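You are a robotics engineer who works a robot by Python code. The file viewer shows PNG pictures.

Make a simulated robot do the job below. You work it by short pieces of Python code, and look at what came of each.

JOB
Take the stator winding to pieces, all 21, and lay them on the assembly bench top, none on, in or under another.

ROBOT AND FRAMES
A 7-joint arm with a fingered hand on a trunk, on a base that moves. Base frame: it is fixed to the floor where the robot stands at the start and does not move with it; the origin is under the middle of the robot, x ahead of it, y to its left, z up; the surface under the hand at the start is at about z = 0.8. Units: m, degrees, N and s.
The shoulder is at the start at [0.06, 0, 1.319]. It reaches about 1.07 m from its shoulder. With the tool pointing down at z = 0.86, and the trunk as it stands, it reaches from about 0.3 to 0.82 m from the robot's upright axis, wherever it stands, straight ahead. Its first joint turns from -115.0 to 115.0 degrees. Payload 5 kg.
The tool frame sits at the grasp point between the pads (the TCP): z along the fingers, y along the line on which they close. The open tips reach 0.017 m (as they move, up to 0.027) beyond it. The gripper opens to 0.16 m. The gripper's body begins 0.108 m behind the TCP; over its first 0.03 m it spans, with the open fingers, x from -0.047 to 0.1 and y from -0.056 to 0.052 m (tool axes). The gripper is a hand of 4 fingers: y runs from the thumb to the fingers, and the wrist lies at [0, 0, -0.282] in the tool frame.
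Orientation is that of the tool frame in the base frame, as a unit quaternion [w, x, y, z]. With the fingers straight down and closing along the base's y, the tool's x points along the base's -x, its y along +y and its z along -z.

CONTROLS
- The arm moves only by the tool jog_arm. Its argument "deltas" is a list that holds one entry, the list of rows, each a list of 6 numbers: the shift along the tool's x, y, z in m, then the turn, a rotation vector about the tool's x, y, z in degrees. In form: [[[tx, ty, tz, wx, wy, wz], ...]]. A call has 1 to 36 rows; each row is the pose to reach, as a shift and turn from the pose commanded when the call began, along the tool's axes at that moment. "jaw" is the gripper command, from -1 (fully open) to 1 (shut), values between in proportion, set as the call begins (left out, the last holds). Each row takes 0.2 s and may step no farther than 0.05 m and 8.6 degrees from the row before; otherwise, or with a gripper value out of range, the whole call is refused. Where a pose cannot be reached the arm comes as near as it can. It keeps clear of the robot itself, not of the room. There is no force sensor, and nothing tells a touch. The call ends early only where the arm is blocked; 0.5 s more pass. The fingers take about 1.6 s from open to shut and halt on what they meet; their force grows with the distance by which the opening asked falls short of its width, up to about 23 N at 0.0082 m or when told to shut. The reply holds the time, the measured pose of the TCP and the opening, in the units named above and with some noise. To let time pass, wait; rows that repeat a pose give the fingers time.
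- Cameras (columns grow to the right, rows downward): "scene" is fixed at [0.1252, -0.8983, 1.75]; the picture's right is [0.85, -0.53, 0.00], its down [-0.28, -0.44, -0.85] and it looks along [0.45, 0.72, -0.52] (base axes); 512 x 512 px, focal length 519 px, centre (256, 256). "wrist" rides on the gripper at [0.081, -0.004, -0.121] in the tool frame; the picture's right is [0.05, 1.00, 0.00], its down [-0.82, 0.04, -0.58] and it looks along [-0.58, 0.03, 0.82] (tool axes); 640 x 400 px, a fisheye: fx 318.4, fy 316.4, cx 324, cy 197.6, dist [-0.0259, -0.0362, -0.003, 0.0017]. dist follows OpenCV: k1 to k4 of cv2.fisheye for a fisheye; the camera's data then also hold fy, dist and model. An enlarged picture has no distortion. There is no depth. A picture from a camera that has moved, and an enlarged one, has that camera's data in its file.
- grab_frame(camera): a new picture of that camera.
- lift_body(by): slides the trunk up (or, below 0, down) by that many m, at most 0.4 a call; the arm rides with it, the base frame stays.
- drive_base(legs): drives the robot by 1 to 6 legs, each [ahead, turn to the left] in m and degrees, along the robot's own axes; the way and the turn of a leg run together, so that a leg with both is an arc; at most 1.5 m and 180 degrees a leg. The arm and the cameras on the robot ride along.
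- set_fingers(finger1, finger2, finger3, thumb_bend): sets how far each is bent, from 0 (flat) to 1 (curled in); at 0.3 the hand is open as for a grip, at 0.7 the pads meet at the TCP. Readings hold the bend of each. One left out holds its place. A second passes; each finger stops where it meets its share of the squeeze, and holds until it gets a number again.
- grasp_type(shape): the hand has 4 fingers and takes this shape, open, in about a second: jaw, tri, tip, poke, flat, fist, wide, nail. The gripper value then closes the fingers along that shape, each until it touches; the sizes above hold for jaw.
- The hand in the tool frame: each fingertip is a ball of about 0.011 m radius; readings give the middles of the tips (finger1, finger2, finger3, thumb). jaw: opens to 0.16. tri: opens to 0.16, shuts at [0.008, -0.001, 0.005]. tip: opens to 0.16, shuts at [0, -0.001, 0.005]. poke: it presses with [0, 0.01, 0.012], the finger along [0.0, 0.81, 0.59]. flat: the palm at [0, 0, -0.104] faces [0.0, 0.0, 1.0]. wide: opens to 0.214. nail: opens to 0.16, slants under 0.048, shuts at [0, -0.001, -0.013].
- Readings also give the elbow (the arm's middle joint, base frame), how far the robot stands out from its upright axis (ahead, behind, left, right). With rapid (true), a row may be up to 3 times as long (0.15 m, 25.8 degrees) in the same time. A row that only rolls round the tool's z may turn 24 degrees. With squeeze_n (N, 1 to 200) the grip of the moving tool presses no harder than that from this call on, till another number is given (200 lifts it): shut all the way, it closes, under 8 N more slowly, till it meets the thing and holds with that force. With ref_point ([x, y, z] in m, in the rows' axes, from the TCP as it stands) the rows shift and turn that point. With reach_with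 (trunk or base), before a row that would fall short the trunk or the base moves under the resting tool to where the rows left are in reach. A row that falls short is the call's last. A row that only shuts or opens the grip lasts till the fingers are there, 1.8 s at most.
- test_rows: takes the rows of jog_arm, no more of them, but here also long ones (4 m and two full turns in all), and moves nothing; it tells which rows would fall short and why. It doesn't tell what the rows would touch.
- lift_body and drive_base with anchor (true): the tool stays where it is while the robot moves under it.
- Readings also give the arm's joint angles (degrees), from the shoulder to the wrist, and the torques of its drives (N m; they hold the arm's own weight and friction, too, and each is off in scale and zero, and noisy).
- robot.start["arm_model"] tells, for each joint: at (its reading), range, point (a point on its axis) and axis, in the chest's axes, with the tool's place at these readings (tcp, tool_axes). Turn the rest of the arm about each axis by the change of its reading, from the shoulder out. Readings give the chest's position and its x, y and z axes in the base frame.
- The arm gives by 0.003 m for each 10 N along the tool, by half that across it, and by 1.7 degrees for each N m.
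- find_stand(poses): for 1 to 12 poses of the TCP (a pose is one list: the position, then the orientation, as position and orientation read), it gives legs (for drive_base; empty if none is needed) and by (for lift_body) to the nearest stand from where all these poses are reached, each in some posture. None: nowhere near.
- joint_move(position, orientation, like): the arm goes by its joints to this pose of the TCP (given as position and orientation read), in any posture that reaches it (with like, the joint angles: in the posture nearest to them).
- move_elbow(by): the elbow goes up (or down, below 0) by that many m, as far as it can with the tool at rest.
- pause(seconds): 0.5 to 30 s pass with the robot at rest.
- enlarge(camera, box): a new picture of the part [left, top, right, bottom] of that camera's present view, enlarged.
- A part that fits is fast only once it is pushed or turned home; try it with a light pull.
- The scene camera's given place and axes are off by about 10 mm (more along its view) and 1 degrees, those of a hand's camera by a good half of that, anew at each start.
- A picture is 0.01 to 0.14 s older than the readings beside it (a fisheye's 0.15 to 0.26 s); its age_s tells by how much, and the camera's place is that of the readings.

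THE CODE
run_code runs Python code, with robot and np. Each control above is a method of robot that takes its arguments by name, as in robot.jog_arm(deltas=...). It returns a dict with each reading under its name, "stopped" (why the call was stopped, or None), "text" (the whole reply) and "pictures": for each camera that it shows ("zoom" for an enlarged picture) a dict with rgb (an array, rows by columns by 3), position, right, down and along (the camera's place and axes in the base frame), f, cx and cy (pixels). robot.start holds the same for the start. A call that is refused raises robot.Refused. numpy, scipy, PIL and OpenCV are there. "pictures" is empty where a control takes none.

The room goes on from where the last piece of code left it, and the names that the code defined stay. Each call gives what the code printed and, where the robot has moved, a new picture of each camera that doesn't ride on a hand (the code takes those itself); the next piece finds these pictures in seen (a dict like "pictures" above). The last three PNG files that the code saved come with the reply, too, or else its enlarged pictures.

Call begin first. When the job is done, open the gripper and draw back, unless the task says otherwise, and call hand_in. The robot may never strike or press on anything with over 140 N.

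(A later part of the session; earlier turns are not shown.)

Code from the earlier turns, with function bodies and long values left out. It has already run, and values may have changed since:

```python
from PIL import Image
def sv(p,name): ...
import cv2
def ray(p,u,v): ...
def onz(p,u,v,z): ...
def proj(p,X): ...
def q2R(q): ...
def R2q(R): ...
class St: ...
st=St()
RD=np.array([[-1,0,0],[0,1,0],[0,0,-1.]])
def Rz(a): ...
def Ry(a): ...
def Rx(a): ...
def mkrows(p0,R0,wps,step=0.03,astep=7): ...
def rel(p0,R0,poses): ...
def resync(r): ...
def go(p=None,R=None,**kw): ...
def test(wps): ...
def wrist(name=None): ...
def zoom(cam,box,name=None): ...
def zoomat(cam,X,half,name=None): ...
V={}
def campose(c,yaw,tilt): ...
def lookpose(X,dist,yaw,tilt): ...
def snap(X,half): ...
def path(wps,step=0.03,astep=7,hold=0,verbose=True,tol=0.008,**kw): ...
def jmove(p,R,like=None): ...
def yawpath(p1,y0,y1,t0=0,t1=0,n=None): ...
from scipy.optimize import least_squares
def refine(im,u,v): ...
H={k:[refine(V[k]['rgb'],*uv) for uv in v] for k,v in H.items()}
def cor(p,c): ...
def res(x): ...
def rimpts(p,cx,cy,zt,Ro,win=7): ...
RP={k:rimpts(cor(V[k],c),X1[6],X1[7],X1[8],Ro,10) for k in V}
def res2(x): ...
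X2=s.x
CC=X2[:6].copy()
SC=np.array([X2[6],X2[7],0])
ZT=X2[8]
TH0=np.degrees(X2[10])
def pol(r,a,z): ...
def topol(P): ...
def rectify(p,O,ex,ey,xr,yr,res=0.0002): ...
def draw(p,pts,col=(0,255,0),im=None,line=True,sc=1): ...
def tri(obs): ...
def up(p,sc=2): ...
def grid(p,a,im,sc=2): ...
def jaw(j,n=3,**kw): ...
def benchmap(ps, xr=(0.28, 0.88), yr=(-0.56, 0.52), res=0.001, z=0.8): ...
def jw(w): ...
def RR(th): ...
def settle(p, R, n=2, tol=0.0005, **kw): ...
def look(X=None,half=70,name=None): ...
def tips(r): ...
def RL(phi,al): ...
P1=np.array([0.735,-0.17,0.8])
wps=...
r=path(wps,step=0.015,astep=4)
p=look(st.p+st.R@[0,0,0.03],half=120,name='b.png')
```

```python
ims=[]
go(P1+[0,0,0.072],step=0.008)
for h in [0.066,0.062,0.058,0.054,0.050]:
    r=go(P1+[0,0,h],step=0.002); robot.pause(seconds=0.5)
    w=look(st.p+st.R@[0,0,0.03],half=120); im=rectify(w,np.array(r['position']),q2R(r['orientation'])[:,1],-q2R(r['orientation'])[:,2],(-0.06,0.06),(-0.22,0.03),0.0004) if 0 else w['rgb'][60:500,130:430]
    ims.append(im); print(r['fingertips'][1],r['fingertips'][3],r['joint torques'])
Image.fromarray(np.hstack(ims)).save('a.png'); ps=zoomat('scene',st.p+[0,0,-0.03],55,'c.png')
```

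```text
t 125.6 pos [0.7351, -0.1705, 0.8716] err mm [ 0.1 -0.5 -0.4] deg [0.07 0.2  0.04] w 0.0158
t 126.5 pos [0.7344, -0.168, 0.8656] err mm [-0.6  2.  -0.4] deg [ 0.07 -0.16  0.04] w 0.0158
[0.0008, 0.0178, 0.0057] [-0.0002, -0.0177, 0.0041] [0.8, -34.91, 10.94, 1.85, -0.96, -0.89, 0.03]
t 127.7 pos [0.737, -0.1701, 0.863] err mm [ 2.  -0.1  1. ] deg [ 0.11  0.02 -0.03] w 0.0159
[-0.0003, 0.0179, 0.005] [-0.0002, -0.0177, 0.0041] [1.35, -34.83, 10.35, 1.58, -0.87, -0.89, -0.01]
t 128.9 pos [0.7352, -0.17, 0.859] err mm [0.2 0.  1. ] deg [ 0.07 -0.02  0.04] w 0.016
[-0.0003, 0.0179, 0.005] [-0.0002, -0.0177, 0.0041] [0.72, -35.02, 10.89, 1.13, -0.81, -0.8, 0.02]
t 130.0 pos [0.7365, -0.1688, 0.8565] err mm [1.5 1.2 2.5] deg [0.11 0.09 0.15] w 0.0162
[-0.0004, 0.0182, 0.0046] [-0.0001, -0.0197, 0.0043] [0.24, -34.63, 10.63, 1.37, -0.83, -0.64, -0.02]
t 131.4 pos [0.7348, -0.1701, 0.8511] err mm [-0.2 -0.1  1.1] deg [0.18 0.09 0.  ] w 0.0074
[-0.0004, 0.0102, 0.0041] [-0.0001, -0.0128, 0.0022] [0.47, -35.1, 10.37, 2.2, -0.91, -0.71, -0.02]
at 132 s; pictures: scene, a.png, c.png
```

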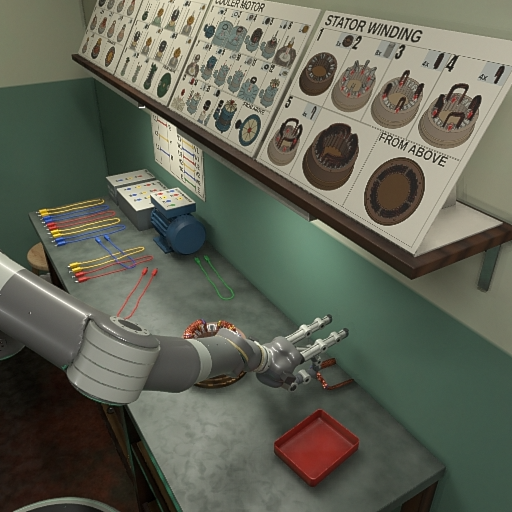

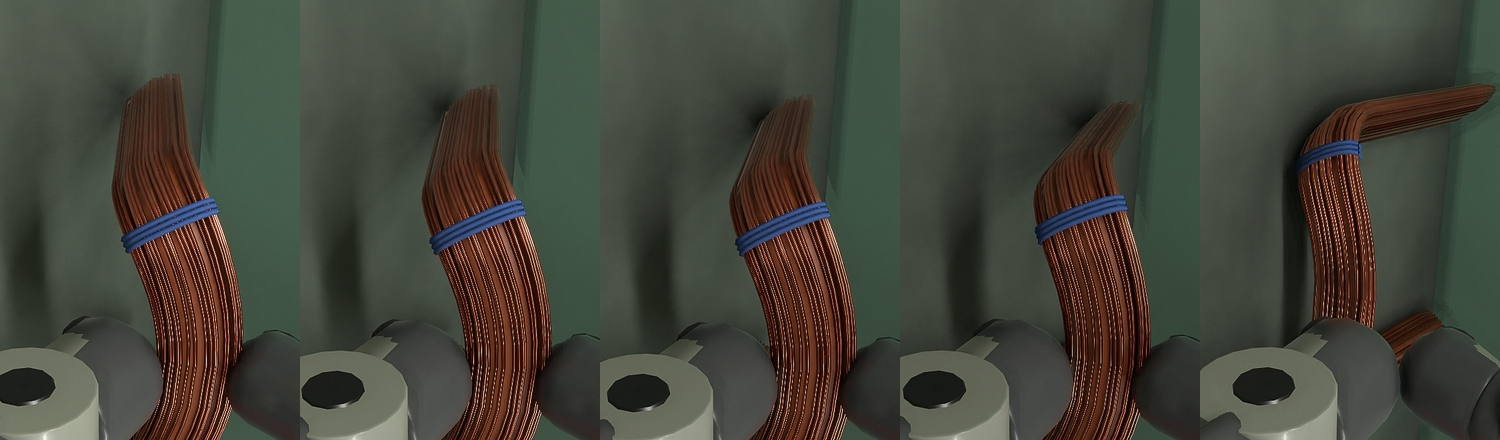

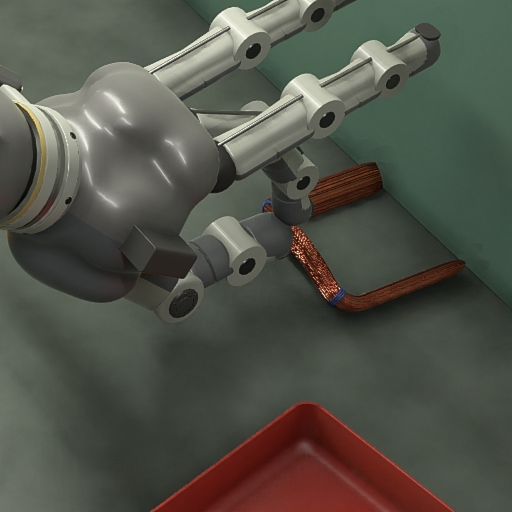

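```python
r=robot.pause(seconds=1); print(r['width'],r['fingertips'])
w=look(st.p+st.R@[0,0,0.0],half=140,name='a.png'); ps=zoomat('scene',st.p+[0.02,0,-0.03],35,'c.png')
```

```text
0.0001 [[0.03, 0.1027, 0.0023], [0.0, 0.0074, 0.0056], [-0.0292, 0.1047, 0.0001], [0.0001, -0.0099, 0.0034]]
at 133 s; pictures: scene, a.png, c.png
```

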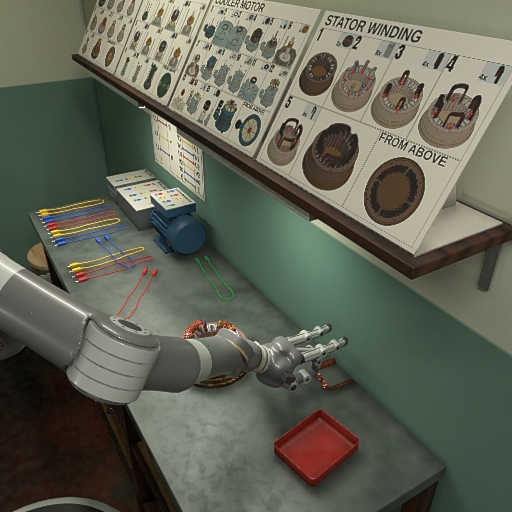

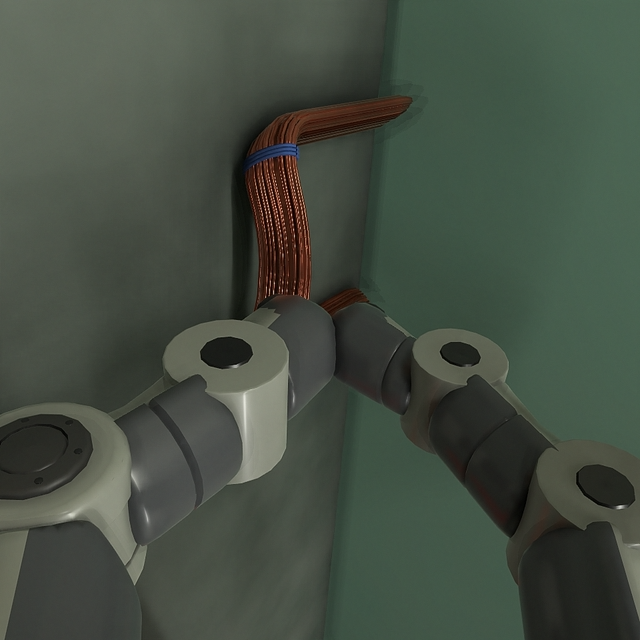

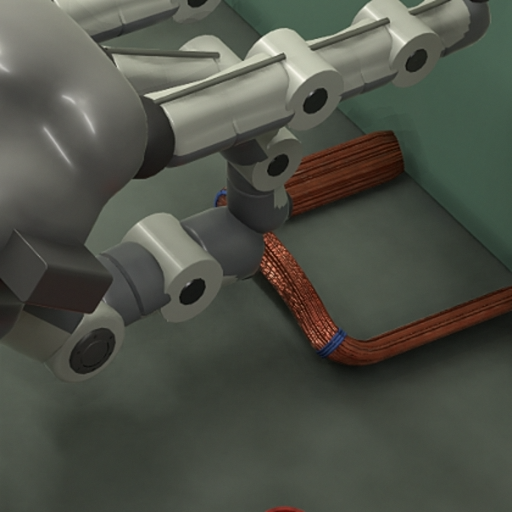

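```python
path([(st.p+[-0.015,0,0.06],st.R)],step=0.015)
r=jaw(jw(0.040),n=1)
path([(np.array([0.66,-0.15,0.96]),RL(0,20)),(np.array([0.64,-0.12,0.96]),RL(-30,10))],step=0.025); print(st.last['joint angles'],st.last['elbow'])
robot.pause(seconds=0.5); zoomat('scene',[0.78,-0.17,0.81],43,'c.png')
th=TH0-90
path([(pol(0.064,th,0.95),RR(th))],step=0.025); print(st.last['joint angles'],st.last['elbow'])
r=go(pol(0.064,th,ZT+0.062),step=0.01); robot.pause(seconds=0.5)
def check(half=90,name='a.png',X=None):
    r=robot.pause(seconds=0.5); p=look(X,half=half); im=p['rgb'].copy()
    im=draw(p,[pol(0.09,a,ZT) for a in range(0,361,3)],im=im)
    im=draw(p,[pol(0.0838,TH0+90*k,ZT) for k in range(4)],im=im,line=False)
    Image.fromarray(im).save(name); return p
p=check()
```

```text
t 134.3 pos [0.7203, -0.1716, 0.9122] err mm [ 0.3 -1.6  2.2] deg [0.18 0.09 0.  ] w 0.0001
t 138.6 pos [0.6395, -0.1207, 0.9595] err mm [-0.5 -0.7 -0.5] deg [-0.05 -0.24 -0.28] w 0.0398
[-20.0, 54.2, -39.1, 102.6, 45.6, 37.6, -30.5] [0.382, 0.0907, 1.5148]
t 140.5 pos [0.593, -0.0288, 0.9523] err mm [-1.5 -1.   2.3] deg [ 0.03 -0.11  0.02] w 0.0398
[-32.6, 58.1, -46.4, 104.7, 45.7, 53.0, 1.2] [0.3646, 0.1624, 1.4939]
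t 141.5 pos [0.5948, -0.0271, 0.9241] err mm [ 0.3  0.7 -1.3] deg [0.11 0.03 0.13] w 0.0398
at 143 s; pictures: scene, c.png, a.png
```

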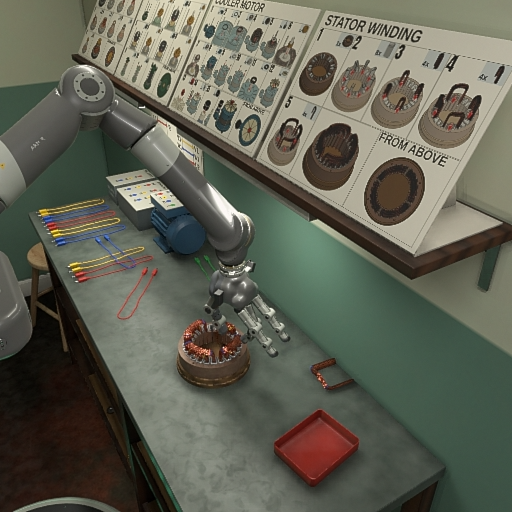

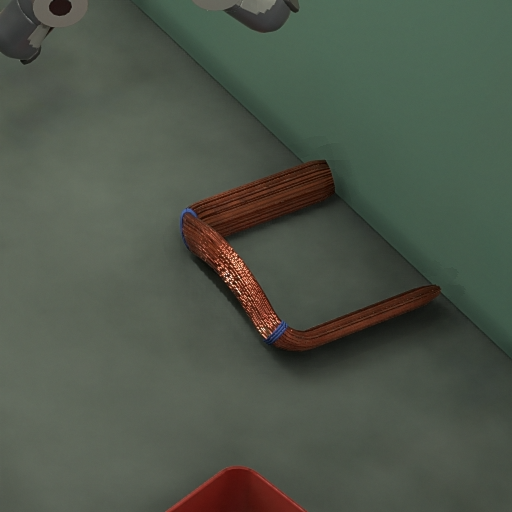

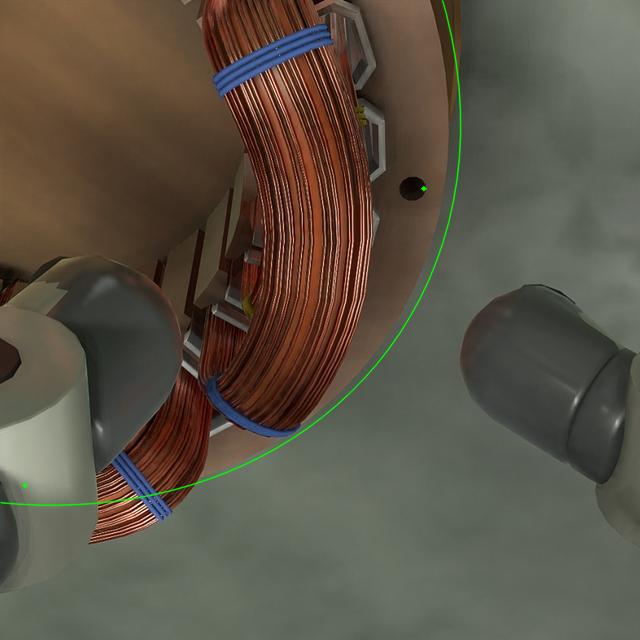

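```python
def findholes(p):
    out=[]
    for k in range(4):
        u,v=proj(p,pol(RH,TH0+90*k,ZT))[0]
        d=(pol(RH,TH0+90*k,ZT)-p['position'])@p['along']; rad=p['f']*0.0024/d; w=int(rad*2.6+6)
        if min(u,v)<w or max(u,v)>639-w: continue
        u,v=int(u),int(v); g=p['rgb'][v-w:v+w+1,u-w:u+w+1].astype(float).mean(2); bg=np.median(g)
        n,l,s_,c_=cv2.connectedComponentsWithStats((g<bg*0.7).astype(np.uint8))
        for i in range(1,n):
            x,y,ww,hh,A=s_[i]
            if x>0 and y>0 and x+ww<2*w+1 and y+hh<2*w+1 and 0.4<A/(np.pi*rad**2)<1.5 and A/(ww*hh)>0.68: out.append((u-w+c_[i][0],v-w+c_[i][1]))
    return out
RH=X2[9]; RO=X2[11]
def addview(nm,half=130,X=None):
    robot.pause(seconds=0.5); raw=zoomat('wrist',st.p if X is None else X,half); V[nm]=raw; p=cor(raw,CC)
    H[nm]=findholes(p); RP[nm]=rimpts(p,SC[0],SC[1],ZT,RO-0.0005,14); print(nm,H[nm],len(RP[nm])); return p
def refit():
    global X2,CC,SC,ZT,TH0,RH,RO
    s=least_squares(res2,X2,loss='soft_l1'); X2=s.x; print(X2,np.degrees(X2[10]))
    CC=X2[:6].copy(); SC=np.array([X2[6],X2[7],0]); ZT=X2[8]; TH0=np.degrees(X2[10]); RH=X2[9]; RO=X2[11]
    n=2*sum(len(v) for v in H.values()); print(np.round(s.fun[:n+6],1))
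    for k in RP:
        p=cor(V[k],CC); Ps=np.array([onz(p,*uv,ZT) for uv in RP[k]])
        f=least_squares(lambda y:np.hypot(Ps[:,0]-y[0],Ps[:,1]-y[1])-RO,SC[:2],loss='soft_l1',f_scale=0.0003); print(k,np.round((f.x-SC[:2])*1000,2),np.round(np.median(abs(f.fun))*1000,2),end='; ')
p=addview('i',150)
im=p['rgb'].copy()
for uv in list(RP['i'])+H['i']: cv2.circle(im,tuple(np.round(uv).astype(int)),2,(0,255,0),-1)
Image.fromarray(im).save('a.png')
refit()
```

```text
i [] 6
[-0.0028 -0.007  -0.0062 -0.0008  0.0172 -0.0055  0.564   0.0283  0.8634  0.0832  0.4861  0.0892] 27.852057483172356
[-0.2 -0.8  0.2 -1.   1.3  1.5 -0.3  1.   3.4  0.7  3.5  0.1 -0.3 -0.5  1.   0.  -0.5 -1.1 -0.8 -1.5 -1.1  0.1  0.2 -0.4 -1.2  0.3 -0.7 -1.8 -1.5 -0.1  2.6
 -0.8]
a [ 0.23 -0.01] 0.05; b [0.63 0.08] 0.16; c [-0.26  0.54] 0.15; d [-0.92 -0.67] 0.07; e [ 0.14 -0.12] 0.14; f [0.04 0.41] 0.09; g [ 0.3  -0.16] 0.11; h [-0.36 -0.31] 0.25; i [-0.64  0.66] 0.22;
at 143 s; pictures: scene, a.png
```

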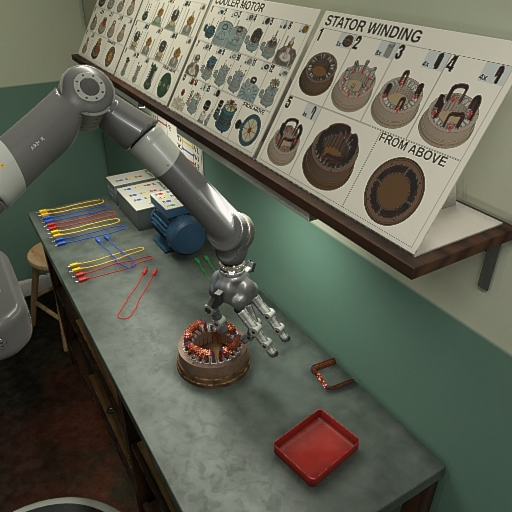

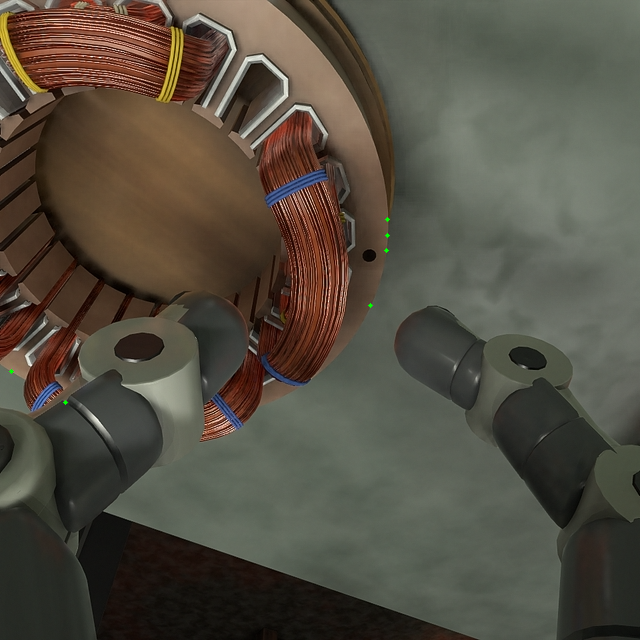

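```python
H['i']=[refine(V['i']['rgb'],369,255)]; refit()
def pick(th,zc,rc=0.0635,sq=12,lift=0.058,wmin=0.012):
    go(pol(rc,th,ZT+zc+0.030),RR(th),step=0.01,verbose=False)
    r=go(pol(rc,th,ZT+zc+0.005),RR(th),step=0.005)
    r=jaw(1,n=1,squeeze_n=sq); r=robot.pause(seconds=0.5); print('grip',r['position'],r['width'],r['fingertips'][1],r['fingertips'][3])
    if r['width']<wmin: raise RuntimeError('grip')
    r=go(st.p+[0,0,0.01],step=0.003,verbose=False); print('w',r['width'])
    r=go(st.p+[0,0,lift-0.01],step=0.005); print(r['fingertips'][1],r['fingertips'][3])
    if r['width']<wmin: raise RuntimeError('lost')
    return r
th=TH0-90
pick(th,0.030)
robot.pause(seconds=0.5); look(st.p+[0,0,-0.03],half=120,name='b.png'); zoomat('scene',st.p+[0,0,-0.03],45,'c.png')
P1=np.array([0.65,-0.18,0.8])
wps=[(st.p+[0,0,0.008],st.R),(st.p+[0,-0.01,0.035],RL(th,15)),(np.array([0.62,-0.14,0.99]),RL(-30,30)),(P1+[0,0,0.11],RL(0,62))]
test(wps+[(P1+[0,0,0.055],RL(0,62))]);
```

```text
[-0.0023 -0.0068 -0.0047  0.0001  0.0154 -0.0049  0.5639  0.0283  0.8634  0.0827  0.485   0.0887] 27.790625509166077
[-0.1 -0.8 -0.1 -1.1  1.3  1.6 -0.4  1.1  3.8  0.8  3.3  0.2 -0.2 -0.6  0.8 -0.1 -0.5 -1.  -1.2 -1.4 -1.3  0.1  0.1 -0.4 -1.5  0.3  1.4  0.5 -0.6 -1.7 -1.2
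  0.   2.3 -0.7]
a [ 0.26 -0.02] 0.05; b [0.63 0.05] 0.16; c [-0.27  0.55] 0.12; d [-0.98 -0.69] 0.08; e [ 0.2  -0.15] 0.13; f [0.   0.41] 0.09; g [ 0.29 -0.17] 0.14; h [-0.32 -0.34] 0.23; i [-0.55  0.18] 0.22; t 145.0 pos [0.5925, -0.0261, 0.898] err mm [-1.1  1.8 -0.4] deg [ 0.25 -0.06  0.09] w 0.0398
grip [0.5924, -0.0262, 0.898] 0.0154 [0.0002, 0.0171, 0.0063] [0.0008, -0.0192, 0.004]
w 0.0154
t 151.1 pos [0.5938, -0.0273, 0.9553] err mm [ 0.2  0.6 -1.1] deg [ 0.14 -0.08  0.09] w 0.0154
[0.0002, 0.0171, 0.0063] [0.0008, -0.0192, 0.004]
every row is in reach
fingertips at the last pose, as now bent (base frame): [[0.698, -0.15, 0.937], [0.663, -0.18, 0.867], [0.699, -0.21, 0.935], [0.645, -0.18, 0.836]]
at 152 s; pictures: scene, b.png, c.png
```

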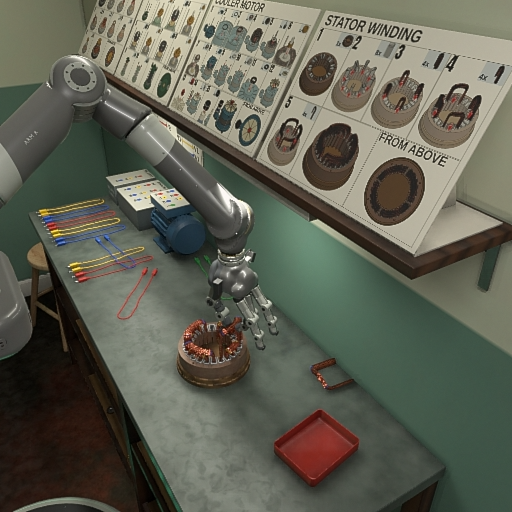

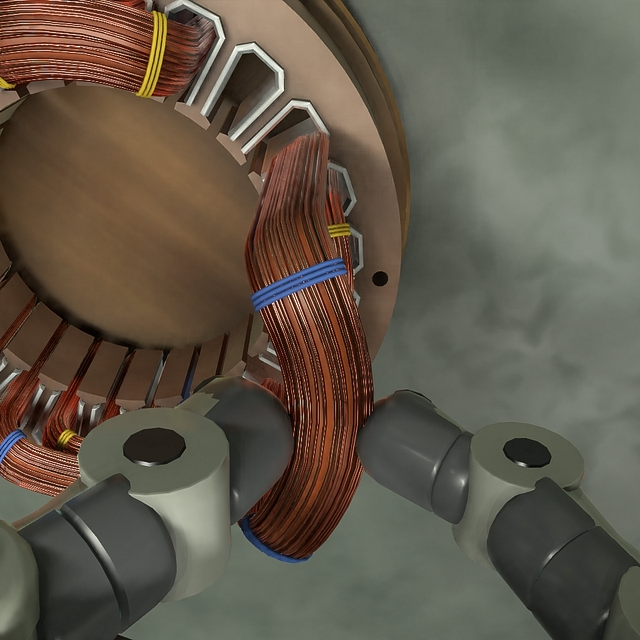

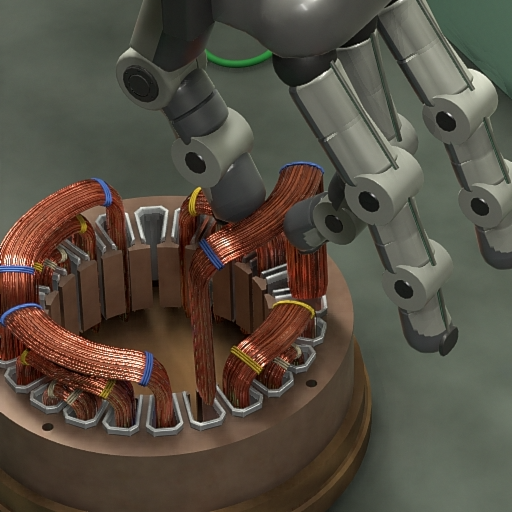

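```python
r=path(wps,step=0.015,astep=4); print(r['joint angles'],r['elbow'])
go(P1+[0,0,0.064],step=0.008); r=go(P1+[0,0,0.054],step=0.003)
ims=[]
def strip():
    robot.pause(seconds=0.5); ims.append(look(st.p+st.R@[0,0,0.03],half=120)['rgb'][40:560,110:500])
strip()
for w_ in (0.020,0.028,0.040):
    r=jaw(jw(w_),n=2); print(r['width'],r['fingertips'][1],r['fingertips'][3]); strip()
Image.fromarray(np.hstack(ims)).save('a.png'); ps=zoomat('scene',st.p+[0,0,-0.03],55,'c.png')
```

```text
t 157.1 pos [0.6502, -0.1822, 0.9095] err mm [ 0.2 -2.2 -0.5] deg [-0.17  0.02  0.28] w 0.0146
[47.7, 68.3, 18.7, 117.6, -11.9, -65.5, -2.1] [0.3206, -0.2668, 1.4209]
t 158.7 pos [0.6502, -0.1819, 0.8637] err mm [ 0.2 -1.9 -0.3] deg [-0.13  0.06  0.21] w 0.0146
t 159.9 pos [0.6495, -0.1784, 0.8538] err mm [-0.5  1.6 -0.2] deg [-0.13  0.06  0.21] w 0.0145
0.0199 [-0.0004, 0.0195, 0.0057] [-0.0008, -0.0214, 0.0043]
0.0288 [-0.0002, 0.0253, 0.007] [0.0001, -0.0269, 0.0039]
0.0402 [-0.0008, 0.0312, 0.0066] [0.0004, -0.0319, 0.003]
at 165 s; pictures: scene, a.png, c.png
```

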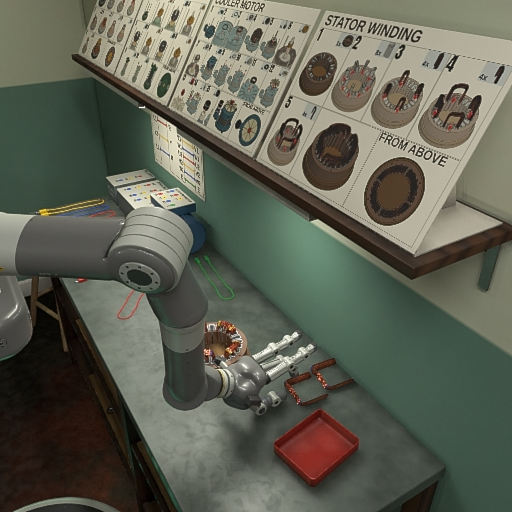

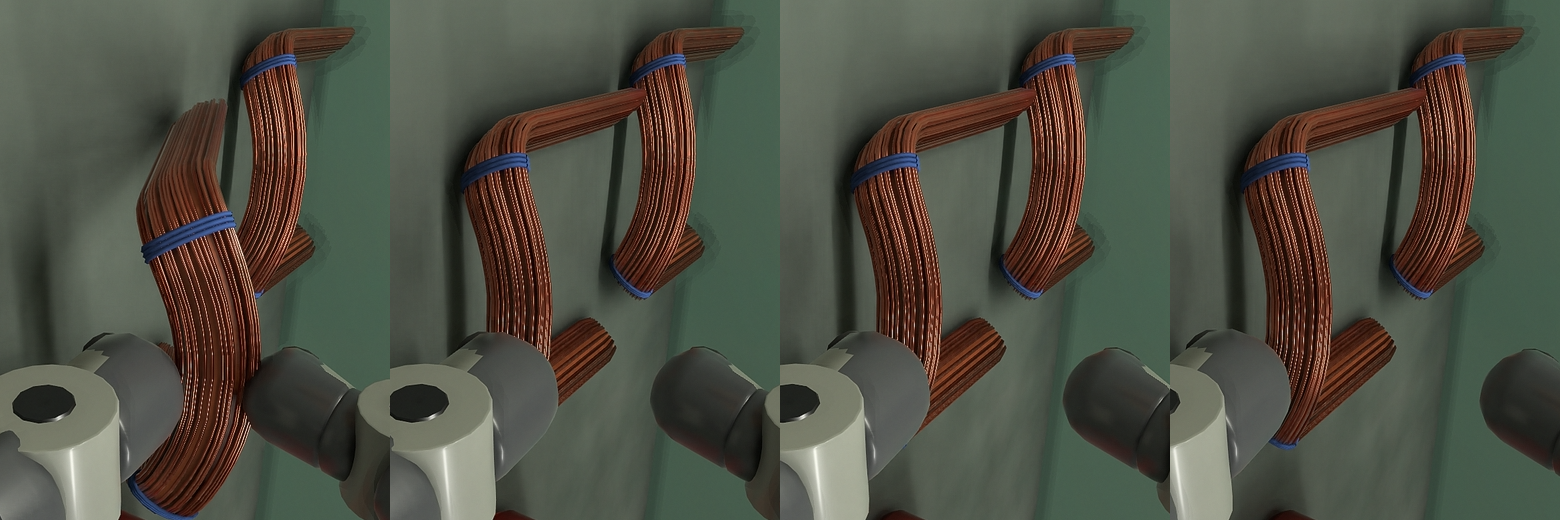

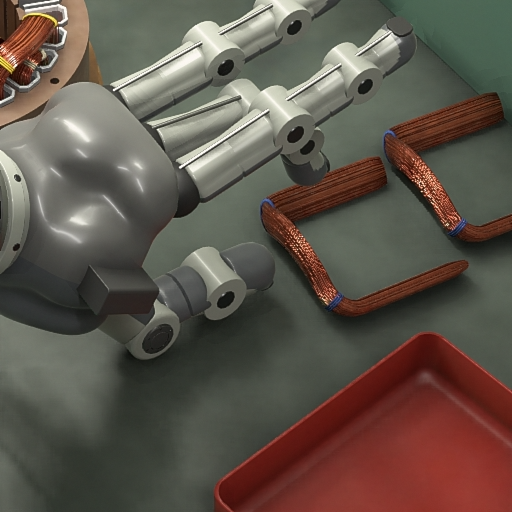

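```python
path([(st.p+[-0.015,0,0.07],st.R),(np.array([0.58,-0.12,0.97]),RL(0,20)),(np.array([0.55,-0.02,0.97]),RL(50,0))],step=0.025); print(st.last['joint angles'],st.last['elbow'])
th=TH0+90
path([(pol(0.0635,th,0.95),RR(th))],step=0.025); print(st.last['joint angles'],st.last['elbow'])
go(pol(0.0635,th,ZT+0.062),step=0.01); check()
pick(th,0.029,sq=10)
robot.pause(seconds=0.5); look(st.p+[0,0,-0.03],half=120,name='b.png'); zoomat('scene',st.p+[0,0,-0.03],45,'c.png')
P1=np.array([0.695,0.185,0.8])
wps=[(st.p+[0,0,0.02],st.R),(st.p+[0,0.02,0.045],RL(th-15,5)),(np.array([0.58,0.17,1.0]),RL(50,20)),(np.array([0.64,0.185,0.97]),RL(10,45)),(P1+[0,0,0.11],RL(0,62))]
test(wps+[(P1+[0,0,0.055],RL(0,62))]);
```

```text
t 168.6 pos [0.5507, -0.0208, 0.9706] err mm [ 0.7 -0.8  0.6] deg [-0.11  0.04  0.27] w 0.0404
[15.8, 40.8, 15.9, 113.4, -30.7, 33.2, -42.8] [0.3359, -0.0637, 1.5822]
t 171.2 pos [0.5343, 0.0847, 0.9501] err mm [-0.   0.3  0.1] deg [-0.03  0.11 -0.25] w 0.0404
[12.9, 45.5, 27.1, 114.5, -49.6, 34.5, -82.8] [0.3583, -0.0482, 1.5592]
t 172.3 pos [0.5341, 0.0845, 0.9268] err mm [-0.2  0.1  1.4] deg [ 0.06  0.25 -0.38] w 0.0404
t 174.6 pos [0.5363, 0.0833, 0.8959] err mm [ 2.  -1.1 -1.5] deg [ 0.06  0.25 -0.38] w 0.0404
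grip [0.5355, 0.0841, 0.8976] 0.0155 [-0.0002, 0.0168, 0.0065] [0.0, -0.019, 0.004]
w 0.0155
t 180.5 pos [0.5344, 0.0842, 0.9551] err mm [ 0.1 -0.2 -0.3] deg [ 0.06  0.25 -0.14] w 0.0155
[-0.0002, 0.0168, 0.0065] [0.0, -0.019, 0.004]
every row is in reach
fingertips at the last pose, as now bent (base frame): [[0.745, 0.215, 0.94], [0.708, 0.185, 0.867], [0.744, 0.155, 0.95], [0.69, 0.185, 0.836]]
at 181 s; pictures: scene, a.png, b.png, c.png
```

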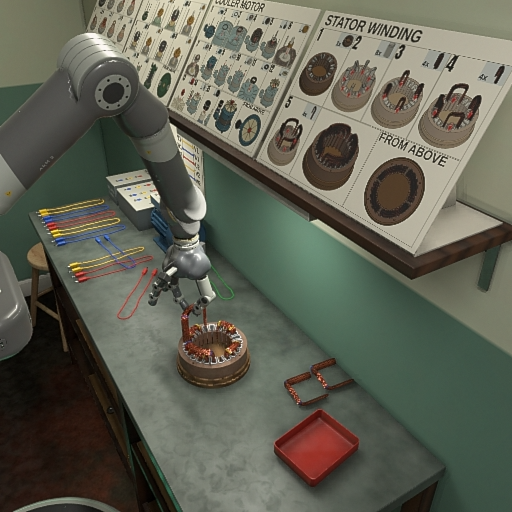

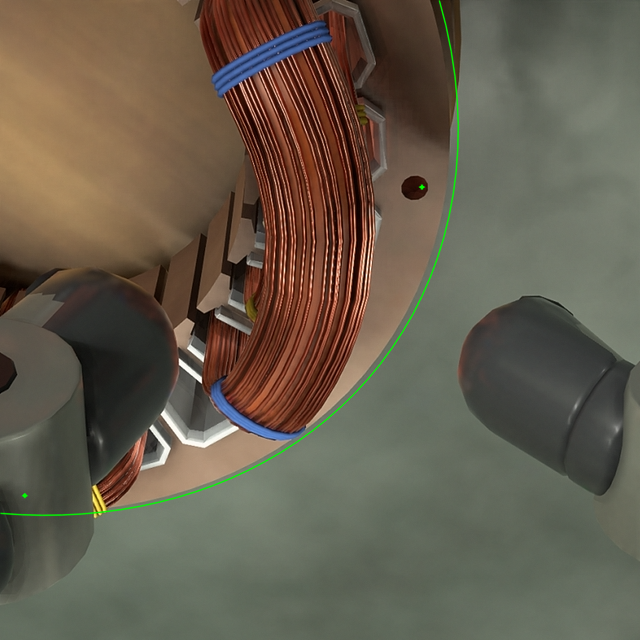

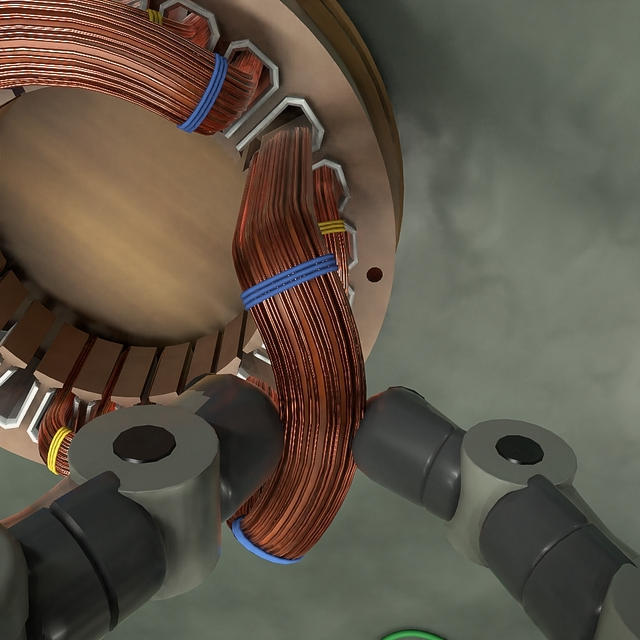

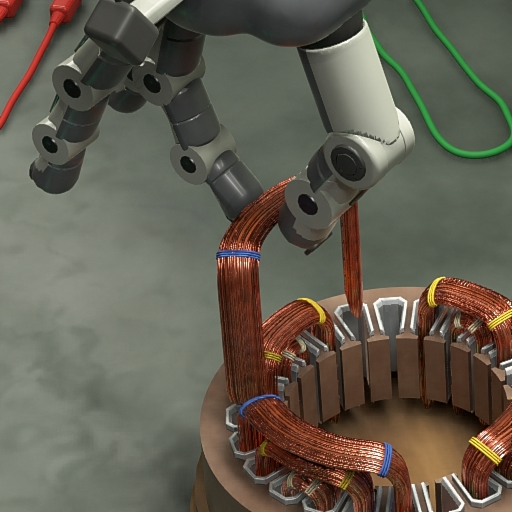

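```python
def laypose(P1,phi,al,foot,gap,alf):
    # TCP pose at tilt al with the foot (tool y,z) 'gap' above the bench, foot staying over its final place
    F=np.array([P1[0],P1[1],0.8])+(RL(phi,alf)@np.array([0,foot[0],foot[1]]))*np.array([1,1,0])
    R=RL(phi,al); return F+[0,0,gap]-R@np.array([0,foot[0],foot[1]]),R
def lay(P1,phi,foot,alf=62,al0=25,wo=0.021,show=True):
    global ims
    r=path([laypose(P1,phi,al0,foot,0.012,alf)],step=0.012,astep=4,verbose=False)
    r=path([laypose(P1,phi,a,foot,0.008,alf) for a in np.linspace(al0,alf,5)[1:]],step=0.01,astep=4); print(r['joint angles'],r['elbow'])
    r=path([laypose(P1,phi,alf,foot,0.0,alf)],step=0.003)
    ims=[]; strip()
    r=jaw(jw(wo),n=3); strip()
    r=jaw(jw(0.036),n=1); strip()
    e=Rz(phi)@np.array([1,0,0])
    go(st.p-e*0.012,step=0.006,verbose=False); r=go(st.p+[0,0,0.07],step=0.015); strip()
    Image.fromarray(np.hstack(ims)).save('a.png'); zoomat('scene',np.array([P1[0],P1[1],0.81])+e*0.05,55,'c.png')
FL=(-0.020,0.077)
pa,Ra=laypose(P1,0,25,FL,0.06,62); print(pa)
r=path([(st.p+[0,0,0.02],st.R),(st.p+[0,0.02,0.04],RL(th-15,0)),(np.array([0.58,0.17,0.99]),RL(50,10)),(np.array([0.65,0.185,0.96]),RL(10,25)),(pa,Ra)],step=0.015,astep=5); print(r['joint angles'],r['elbow'])
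lay(P1,0,FL)
```

```text
[0.7392 0.185  0.9382]
t 188.4 pos [0.734, 0.187, 0.9392] err mm [-5.2  2.   1. ] deg [-0.12 -0.99 -0.19] w 0.0155
[-28.4, 55.8, -12.9, 92.9, 1.2, 9.2, 17.8] [0.363, 0.1538, 1.499]
t 192.3 pos [0.6962, 0.185, 0.8604] err mm [ 1.2  0.  -1.4] deg [-0.17  0.24  0.28] w 0.0154
[-50.1, 78.5, -24.8, 105.7, 44.5, -57.7, 41.2] [0.3206, 0.2851, 1.3542]
t 193.4 pos [0.6946, 0.1847, 0.8532] err mm [-0.4 -0.3 -0.6] deg [-0.17  0.24  0.28] w 0.0155
t 199.0 pos [0.6842, 0.1847, 0.923] err mm [ 1.2 -0.3 -0.8] deg [-0.17  0.24  0.28] w 0.0382
at 199 s; pictures: scene, a.png, c.png
```

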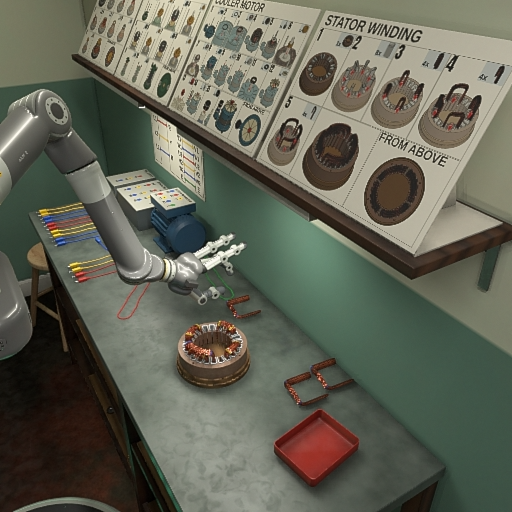

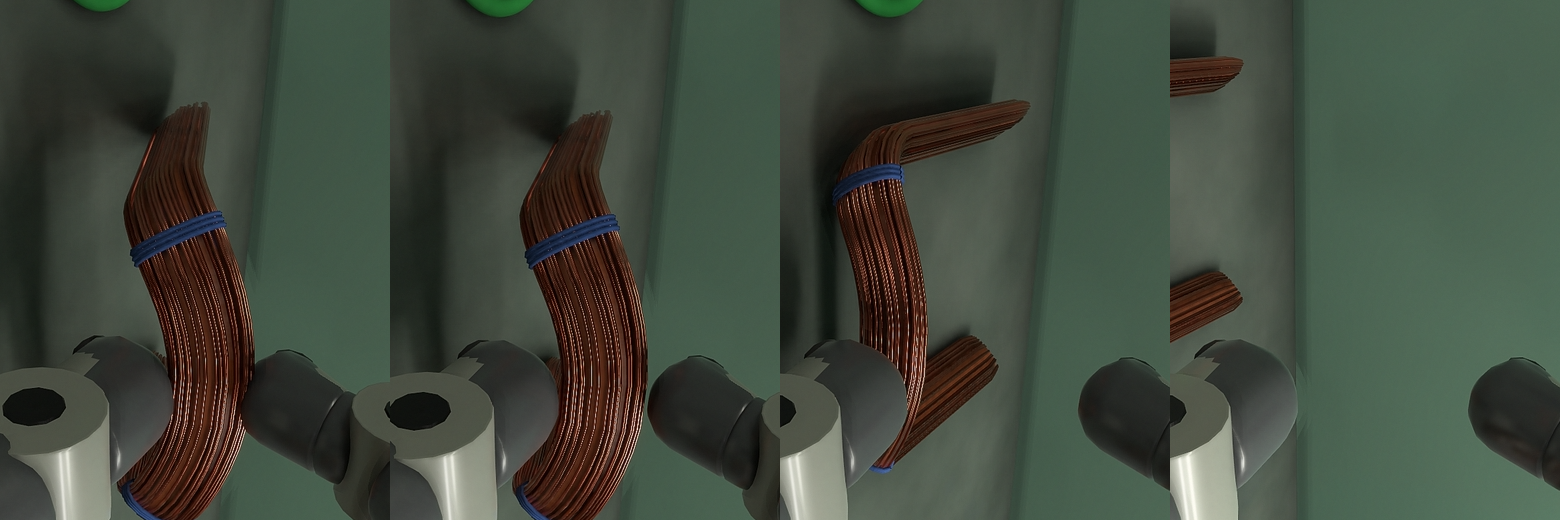

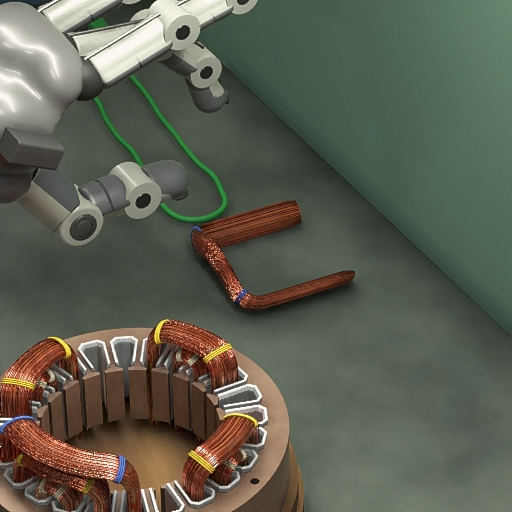

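```python
th=TH0-180
path([(np.array([0.60,0.16,0.97]),RL(0,20)),(np.array([0.55,0.08,0.97]),RL(-40,0)),(np.array([0.53,0.04,0.97]),RL(-100,0))],step=0.025); print(st.last['joint angles'],st.last['elbow'])
path([(pol(0.0635,th,0.95),RR(th))],step=0.025); print(st.last['joint angles'],st.last['elbow'])
go(pol(0.0635,th,ZT+0.062),step=0.01); addview('j',130); check()
pick(th,0.029,sq=10)
robot.pause(seconds=0.5); look(st.p+[0,0,-0.03],half=120,name='b.png'); zoomat('scene',st.p+[0,0,-0.03],45,'c.png')
P1=np.array([0.465,-0.35,0.8]); phi=-90
wps=[(st.p+[0,0,0.04],st.R),(np.array([0.46,-0.12,0.99]),RL(-120,10)),laypose(P1,phi,25,FL,0.06,62)]
test(wps+[laypose(P1,phi,25,FL,0.01,62),laypose(P1,phi,62,FL,0.0,62)]);
```

```text
t 204.1 pos [0.5299, 0.0399, 0.9698] err mm [-0.1 -0.1 -0.2] deg [0.24 0.09 0.13] w 0.0382
[-25.8, 41.4, -24.6, 116.7, 26.3, 33.9, 66.7] [0.3222, 0.1078, 1.5746]
t 206.1 pos [0.5085, -0.0029, 0.9496] err mm [ 0.7 -1.6 -0.4] deg [ 0.1  -0.06 -0.21] w 0.0382
[-29.4, 45.6, -33.9, 120.5, 44.0, 34.8, 98.8] [0.3331, 0.1298, 1.5577]
t 207.1 pos [0.508, 0.0003, 0.9235] err mm [ 0.2  1.6 -1.9] deg [-0.1   0.06  0.2 ] w 0.0382
j [(np.float64(382.81463414634146), np.float64(234.9658536585366))] 11
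t 210.1 pos [0.5084, -0.0017, 0.8975] err mm [ 0.6 -0.4  0.1] deg [-0.1   0.06  0.2 ] w 0.0382
grip [0.5083, -0.0018, 0.8972] 0.0138 [-0.0002, 0.0172, 0.0057] [0.0, -0.0206, 0.0038]
w 0.0137
t 216.1 pos [0.5073, -0.0013, 0.9563] err mm [-0.5  0.   0.9] deg [-0.16 -0.04  0.2 ] w 0.0137
[-0.0002, 0.0172, 0.0057] [0.0, -0.0206, 0.0038]
every row is in reach
fingertips at the last pose, as now bent (base frame): [[0.495, -0.399, 0.935], [0.465, -0.363, 0.866], [0.435, -0.4, 0.941], [0.465, -0.344, 0.834]]
at 217 s; pictures: scene, a.png, b.png, c.png
```

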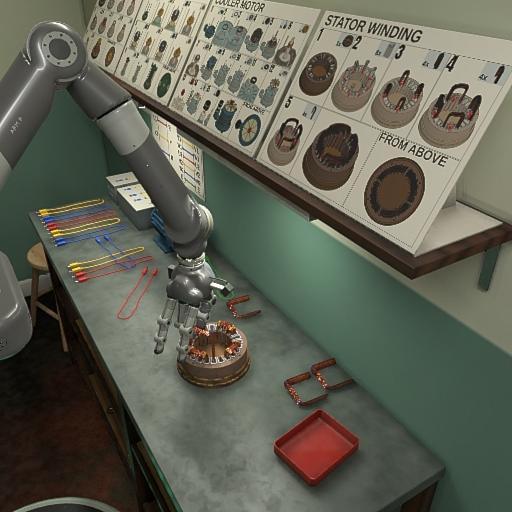

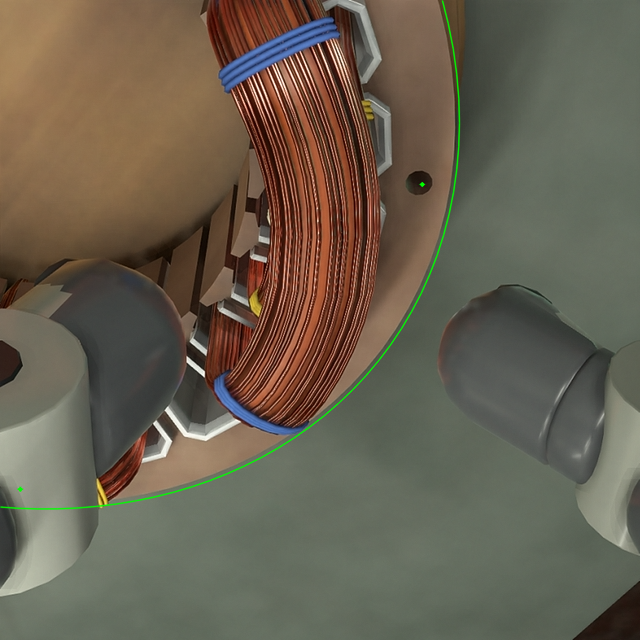

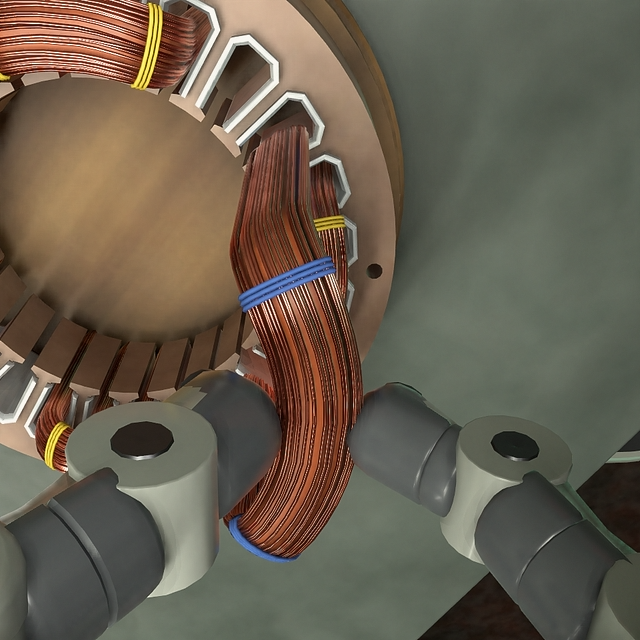

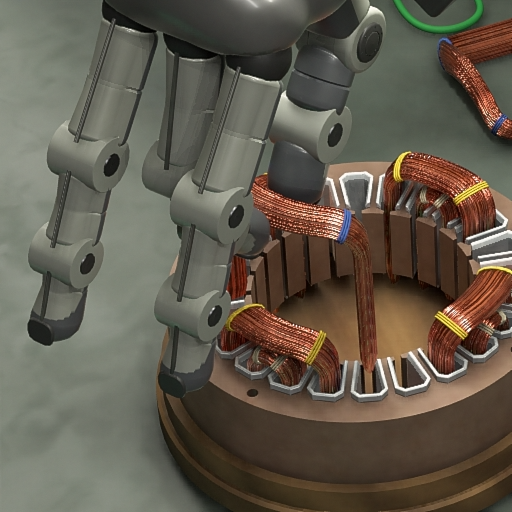

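```python
r=path(wps,step=0.015,astep=5); print(r['joint angles'],r['elbow'])
lay(P1,phi,FL)
```

```text
t 223.7 pos [0.4638, -0.396, 0.9353] err mm [-1.2 -1.8 -2.9] deg [ 0.29  0.17 -0.27] w 0.0137
[8.2, 53.3, -31.2, 111.3, 12.8, 10.1, 47.1] [0.3869, -0.0674, 1.5166]
t 227.8 pos [0.4642, -0.3503, 0.8608] err mm [-0.8 -0.3 -1. ] deg [-0.26 -0.18  0.37] w 0.0137
[-43.5, 107.0, -55.4, 107.3, 38.8, 14.5, 79.5] [0.3474, 0.2281, 1.1778]
t 228.8 pos [0.4641, -0.3496, 0.853] err mm [-0.9  0.4 -0.8] deg [-0.26 -0.04  0.16] w 0.0138
t 234.9 pos [0.4652, -0.338, 0.9254] err mm [ 0.2 -0.   1.6] deg [-0.1  -0.04  0.16] w 0.0334
at 235 s; pictures: scene, a.png, c.png
```

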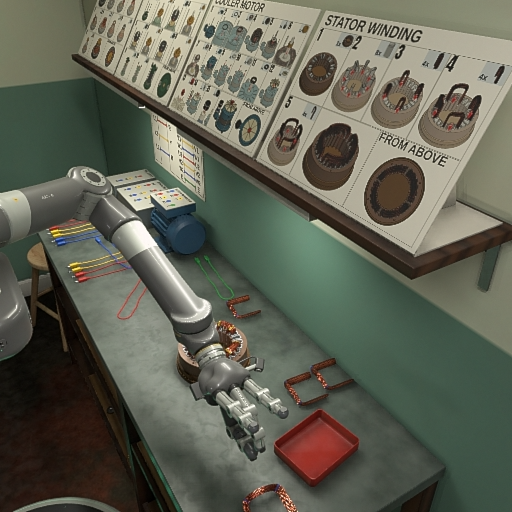

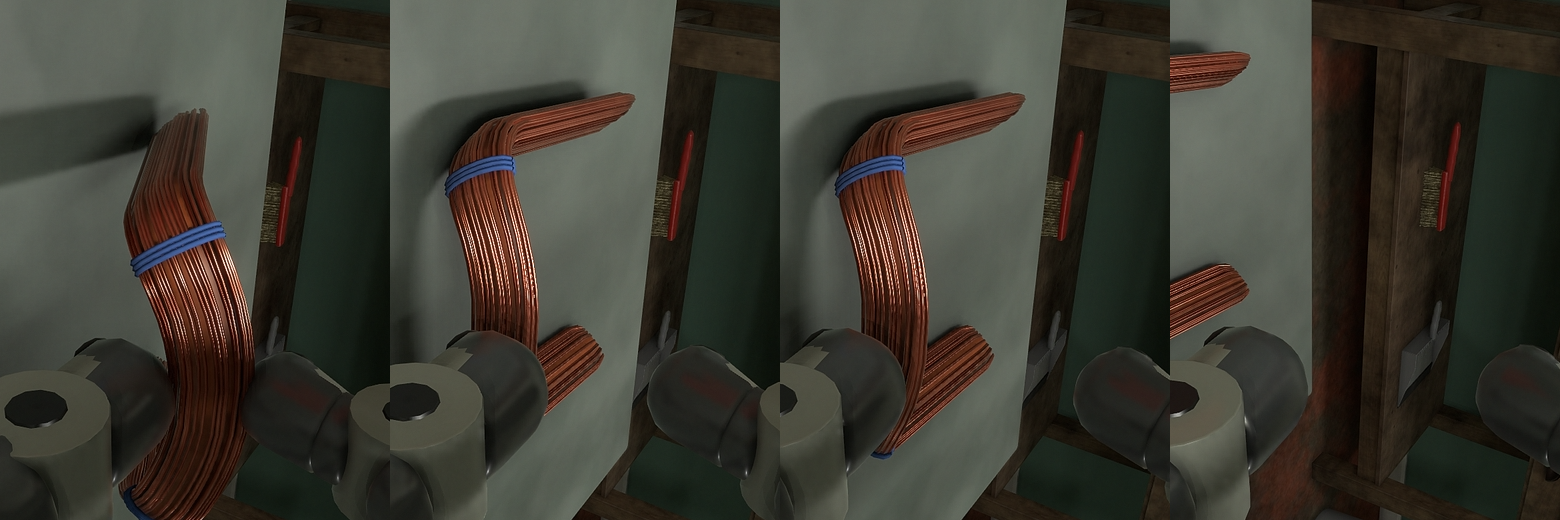

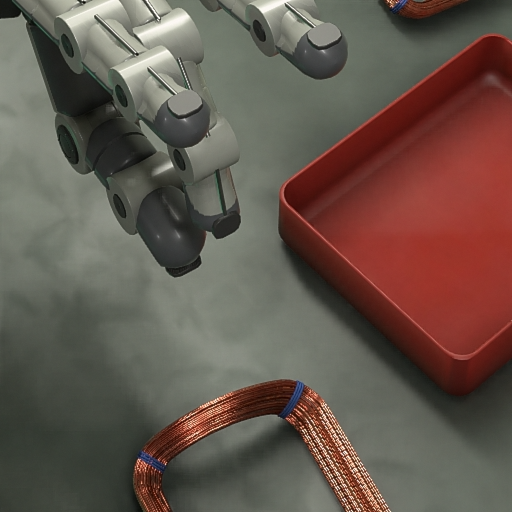

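```python
path([(np.array([0.47,-0.25,0.98]),RL(-90,15)),(np.array([0.52,-0.1,0.99]),RL(-40,0))],step=0.03); print(st.last['joint angles'],st.last['elbow'])
r=jaw(-1,n=1)
C0=pol(0,0,ZT)
p,R=lookpose(C0,0.25,-90,33); path([(p,R)]); print(st.last['joint angles'],st.last['elbow'])
pk=addview('k',125,C0)
p,R=lookpose(C0,0.27,TH0-90,-28); print(p,p+R@[0,0,-0.282])
path([(p+[0,0,0.03],R),(p,R)]); print(st.last['joint angles'],st.last['elbow'])
pl=addview('l',115,C0+[0,0,0.005])
refit()
p=cor(V['l'],CC); im=up(p); im=grid(p,TH0,im); im=grid(p,TH0+180,im); Image.fromarray(im).save('a.png')
p=cor(V['k'],CC); im=up(p)
for k in range(24): im=draw(p,[pol(0.04,TH0+7.5+15*k,ZT),pol(0.048,TH0+7.5+15*k,ZT)],(0,255,255),im,sc=2); u=proj(p,pol(0.035,TH0+7.5+15*k,ZT))[0]*2; cv2.putText(im,str(k),(int(u[0])-10,int(u[1])+6),0,0.6,(255,255,0),2)
Image.fromarray(im).save('b.png')
```

```text
t 238.9 pos [0.5211, -0.0988, 0.9917] err mm [1.1 1.2 1.7] deg [-0.05  0.1  -0.1 ] w 0.0334
[4.1, 35.8, -9.2, 117.4, 3.3, 32.0, 10.0] [0.3163, -0.027, 1.6013]
t 242.5 pos [0.5607, 0.0369, 0.969] err mm [0.2 0.8 1.5] deg [-0.13 -0.2   0.11] w 0.1598
[35.3, 51.6, 27.1, 107.6, 8.3, 40.7, -43.0] [0.336, -0.1735, 1.5276]
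k [(np.float64(522.6233766233767), np.float64(241.37662337662337)), (np.float64(216.94011976047904), np.float64(126.41916167664671)), (np.float64(106.07317073170732), np.float64(436.4512195121951))] 83
[0.5078 0.1261 0.9159] [0.4461 0.2432 1.1649]
t 245.6 pos [0.5096, 0.1259, 0.915] err mm [ 1.8 -0.2 -0.9] deg [-0.33  0.06 -0.18] w 0.1598
[-54.4, 53.6, -24.9, 115.7, -28.9, 23.7, 26.4] [0.2662, 0.2626, 1.5125]
l [(np.float64(545.6911764705883), np.float64(334.5147058823529)), (np.float64(326.51685393258424), np.float64(185.2134831460674)), (np.float64(66.62162162162161), np.float64(312.5)), (np.float64(301.67391304347825), np.float64(387.8695652173913))] 34
[-0.0025 -0.0073 -0.0039 -0.0009  0.0165 -0.0078  0.5639  0.0282  0.8631  0.0825  0.4874  0.0886] 27.924439231885053
[-0.3 -1.2 -0.2 -1.2  1.1  2.  -0.6  1.8  3.3  0.5  2.8  0.5 -0.7 -1.   0.6  0.1 -0.7 -1.4 -1.  -1.4 -0.9  0.8  0.3 -0.4 -0.9  0.6  1.6  0.5 -1.4 -0.1 -0.4
 -0.9 -0.8 -0.5 -0.6  0.1  2.4 -0.1  3.4 -0.2  4.1 -0.7  0.6 14.9 -0.6 -1.8 -1.  -0.1  2.5 -1.2]
a [0.35 0.05] 0.05; b [0.69 0.22] 0.16; c [-0.19  0.7 ] 0.12; d [-0.92 -0.56] 0.09; e [ 0.28 -0.06] 0.15; f [0.   0.47] 0.1; g [ 0.43 -0.04] 0.15; h [-0.21 -0.29] 0.23; i [-0.65  0.22] 0.22; j [-0.3  -0.19] 0.05; k [ 0.22 -0.13] 0.07; l [-0.85 -0.44] 0.14;
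at 246 s; pictures: scene, a.png, b.png
```

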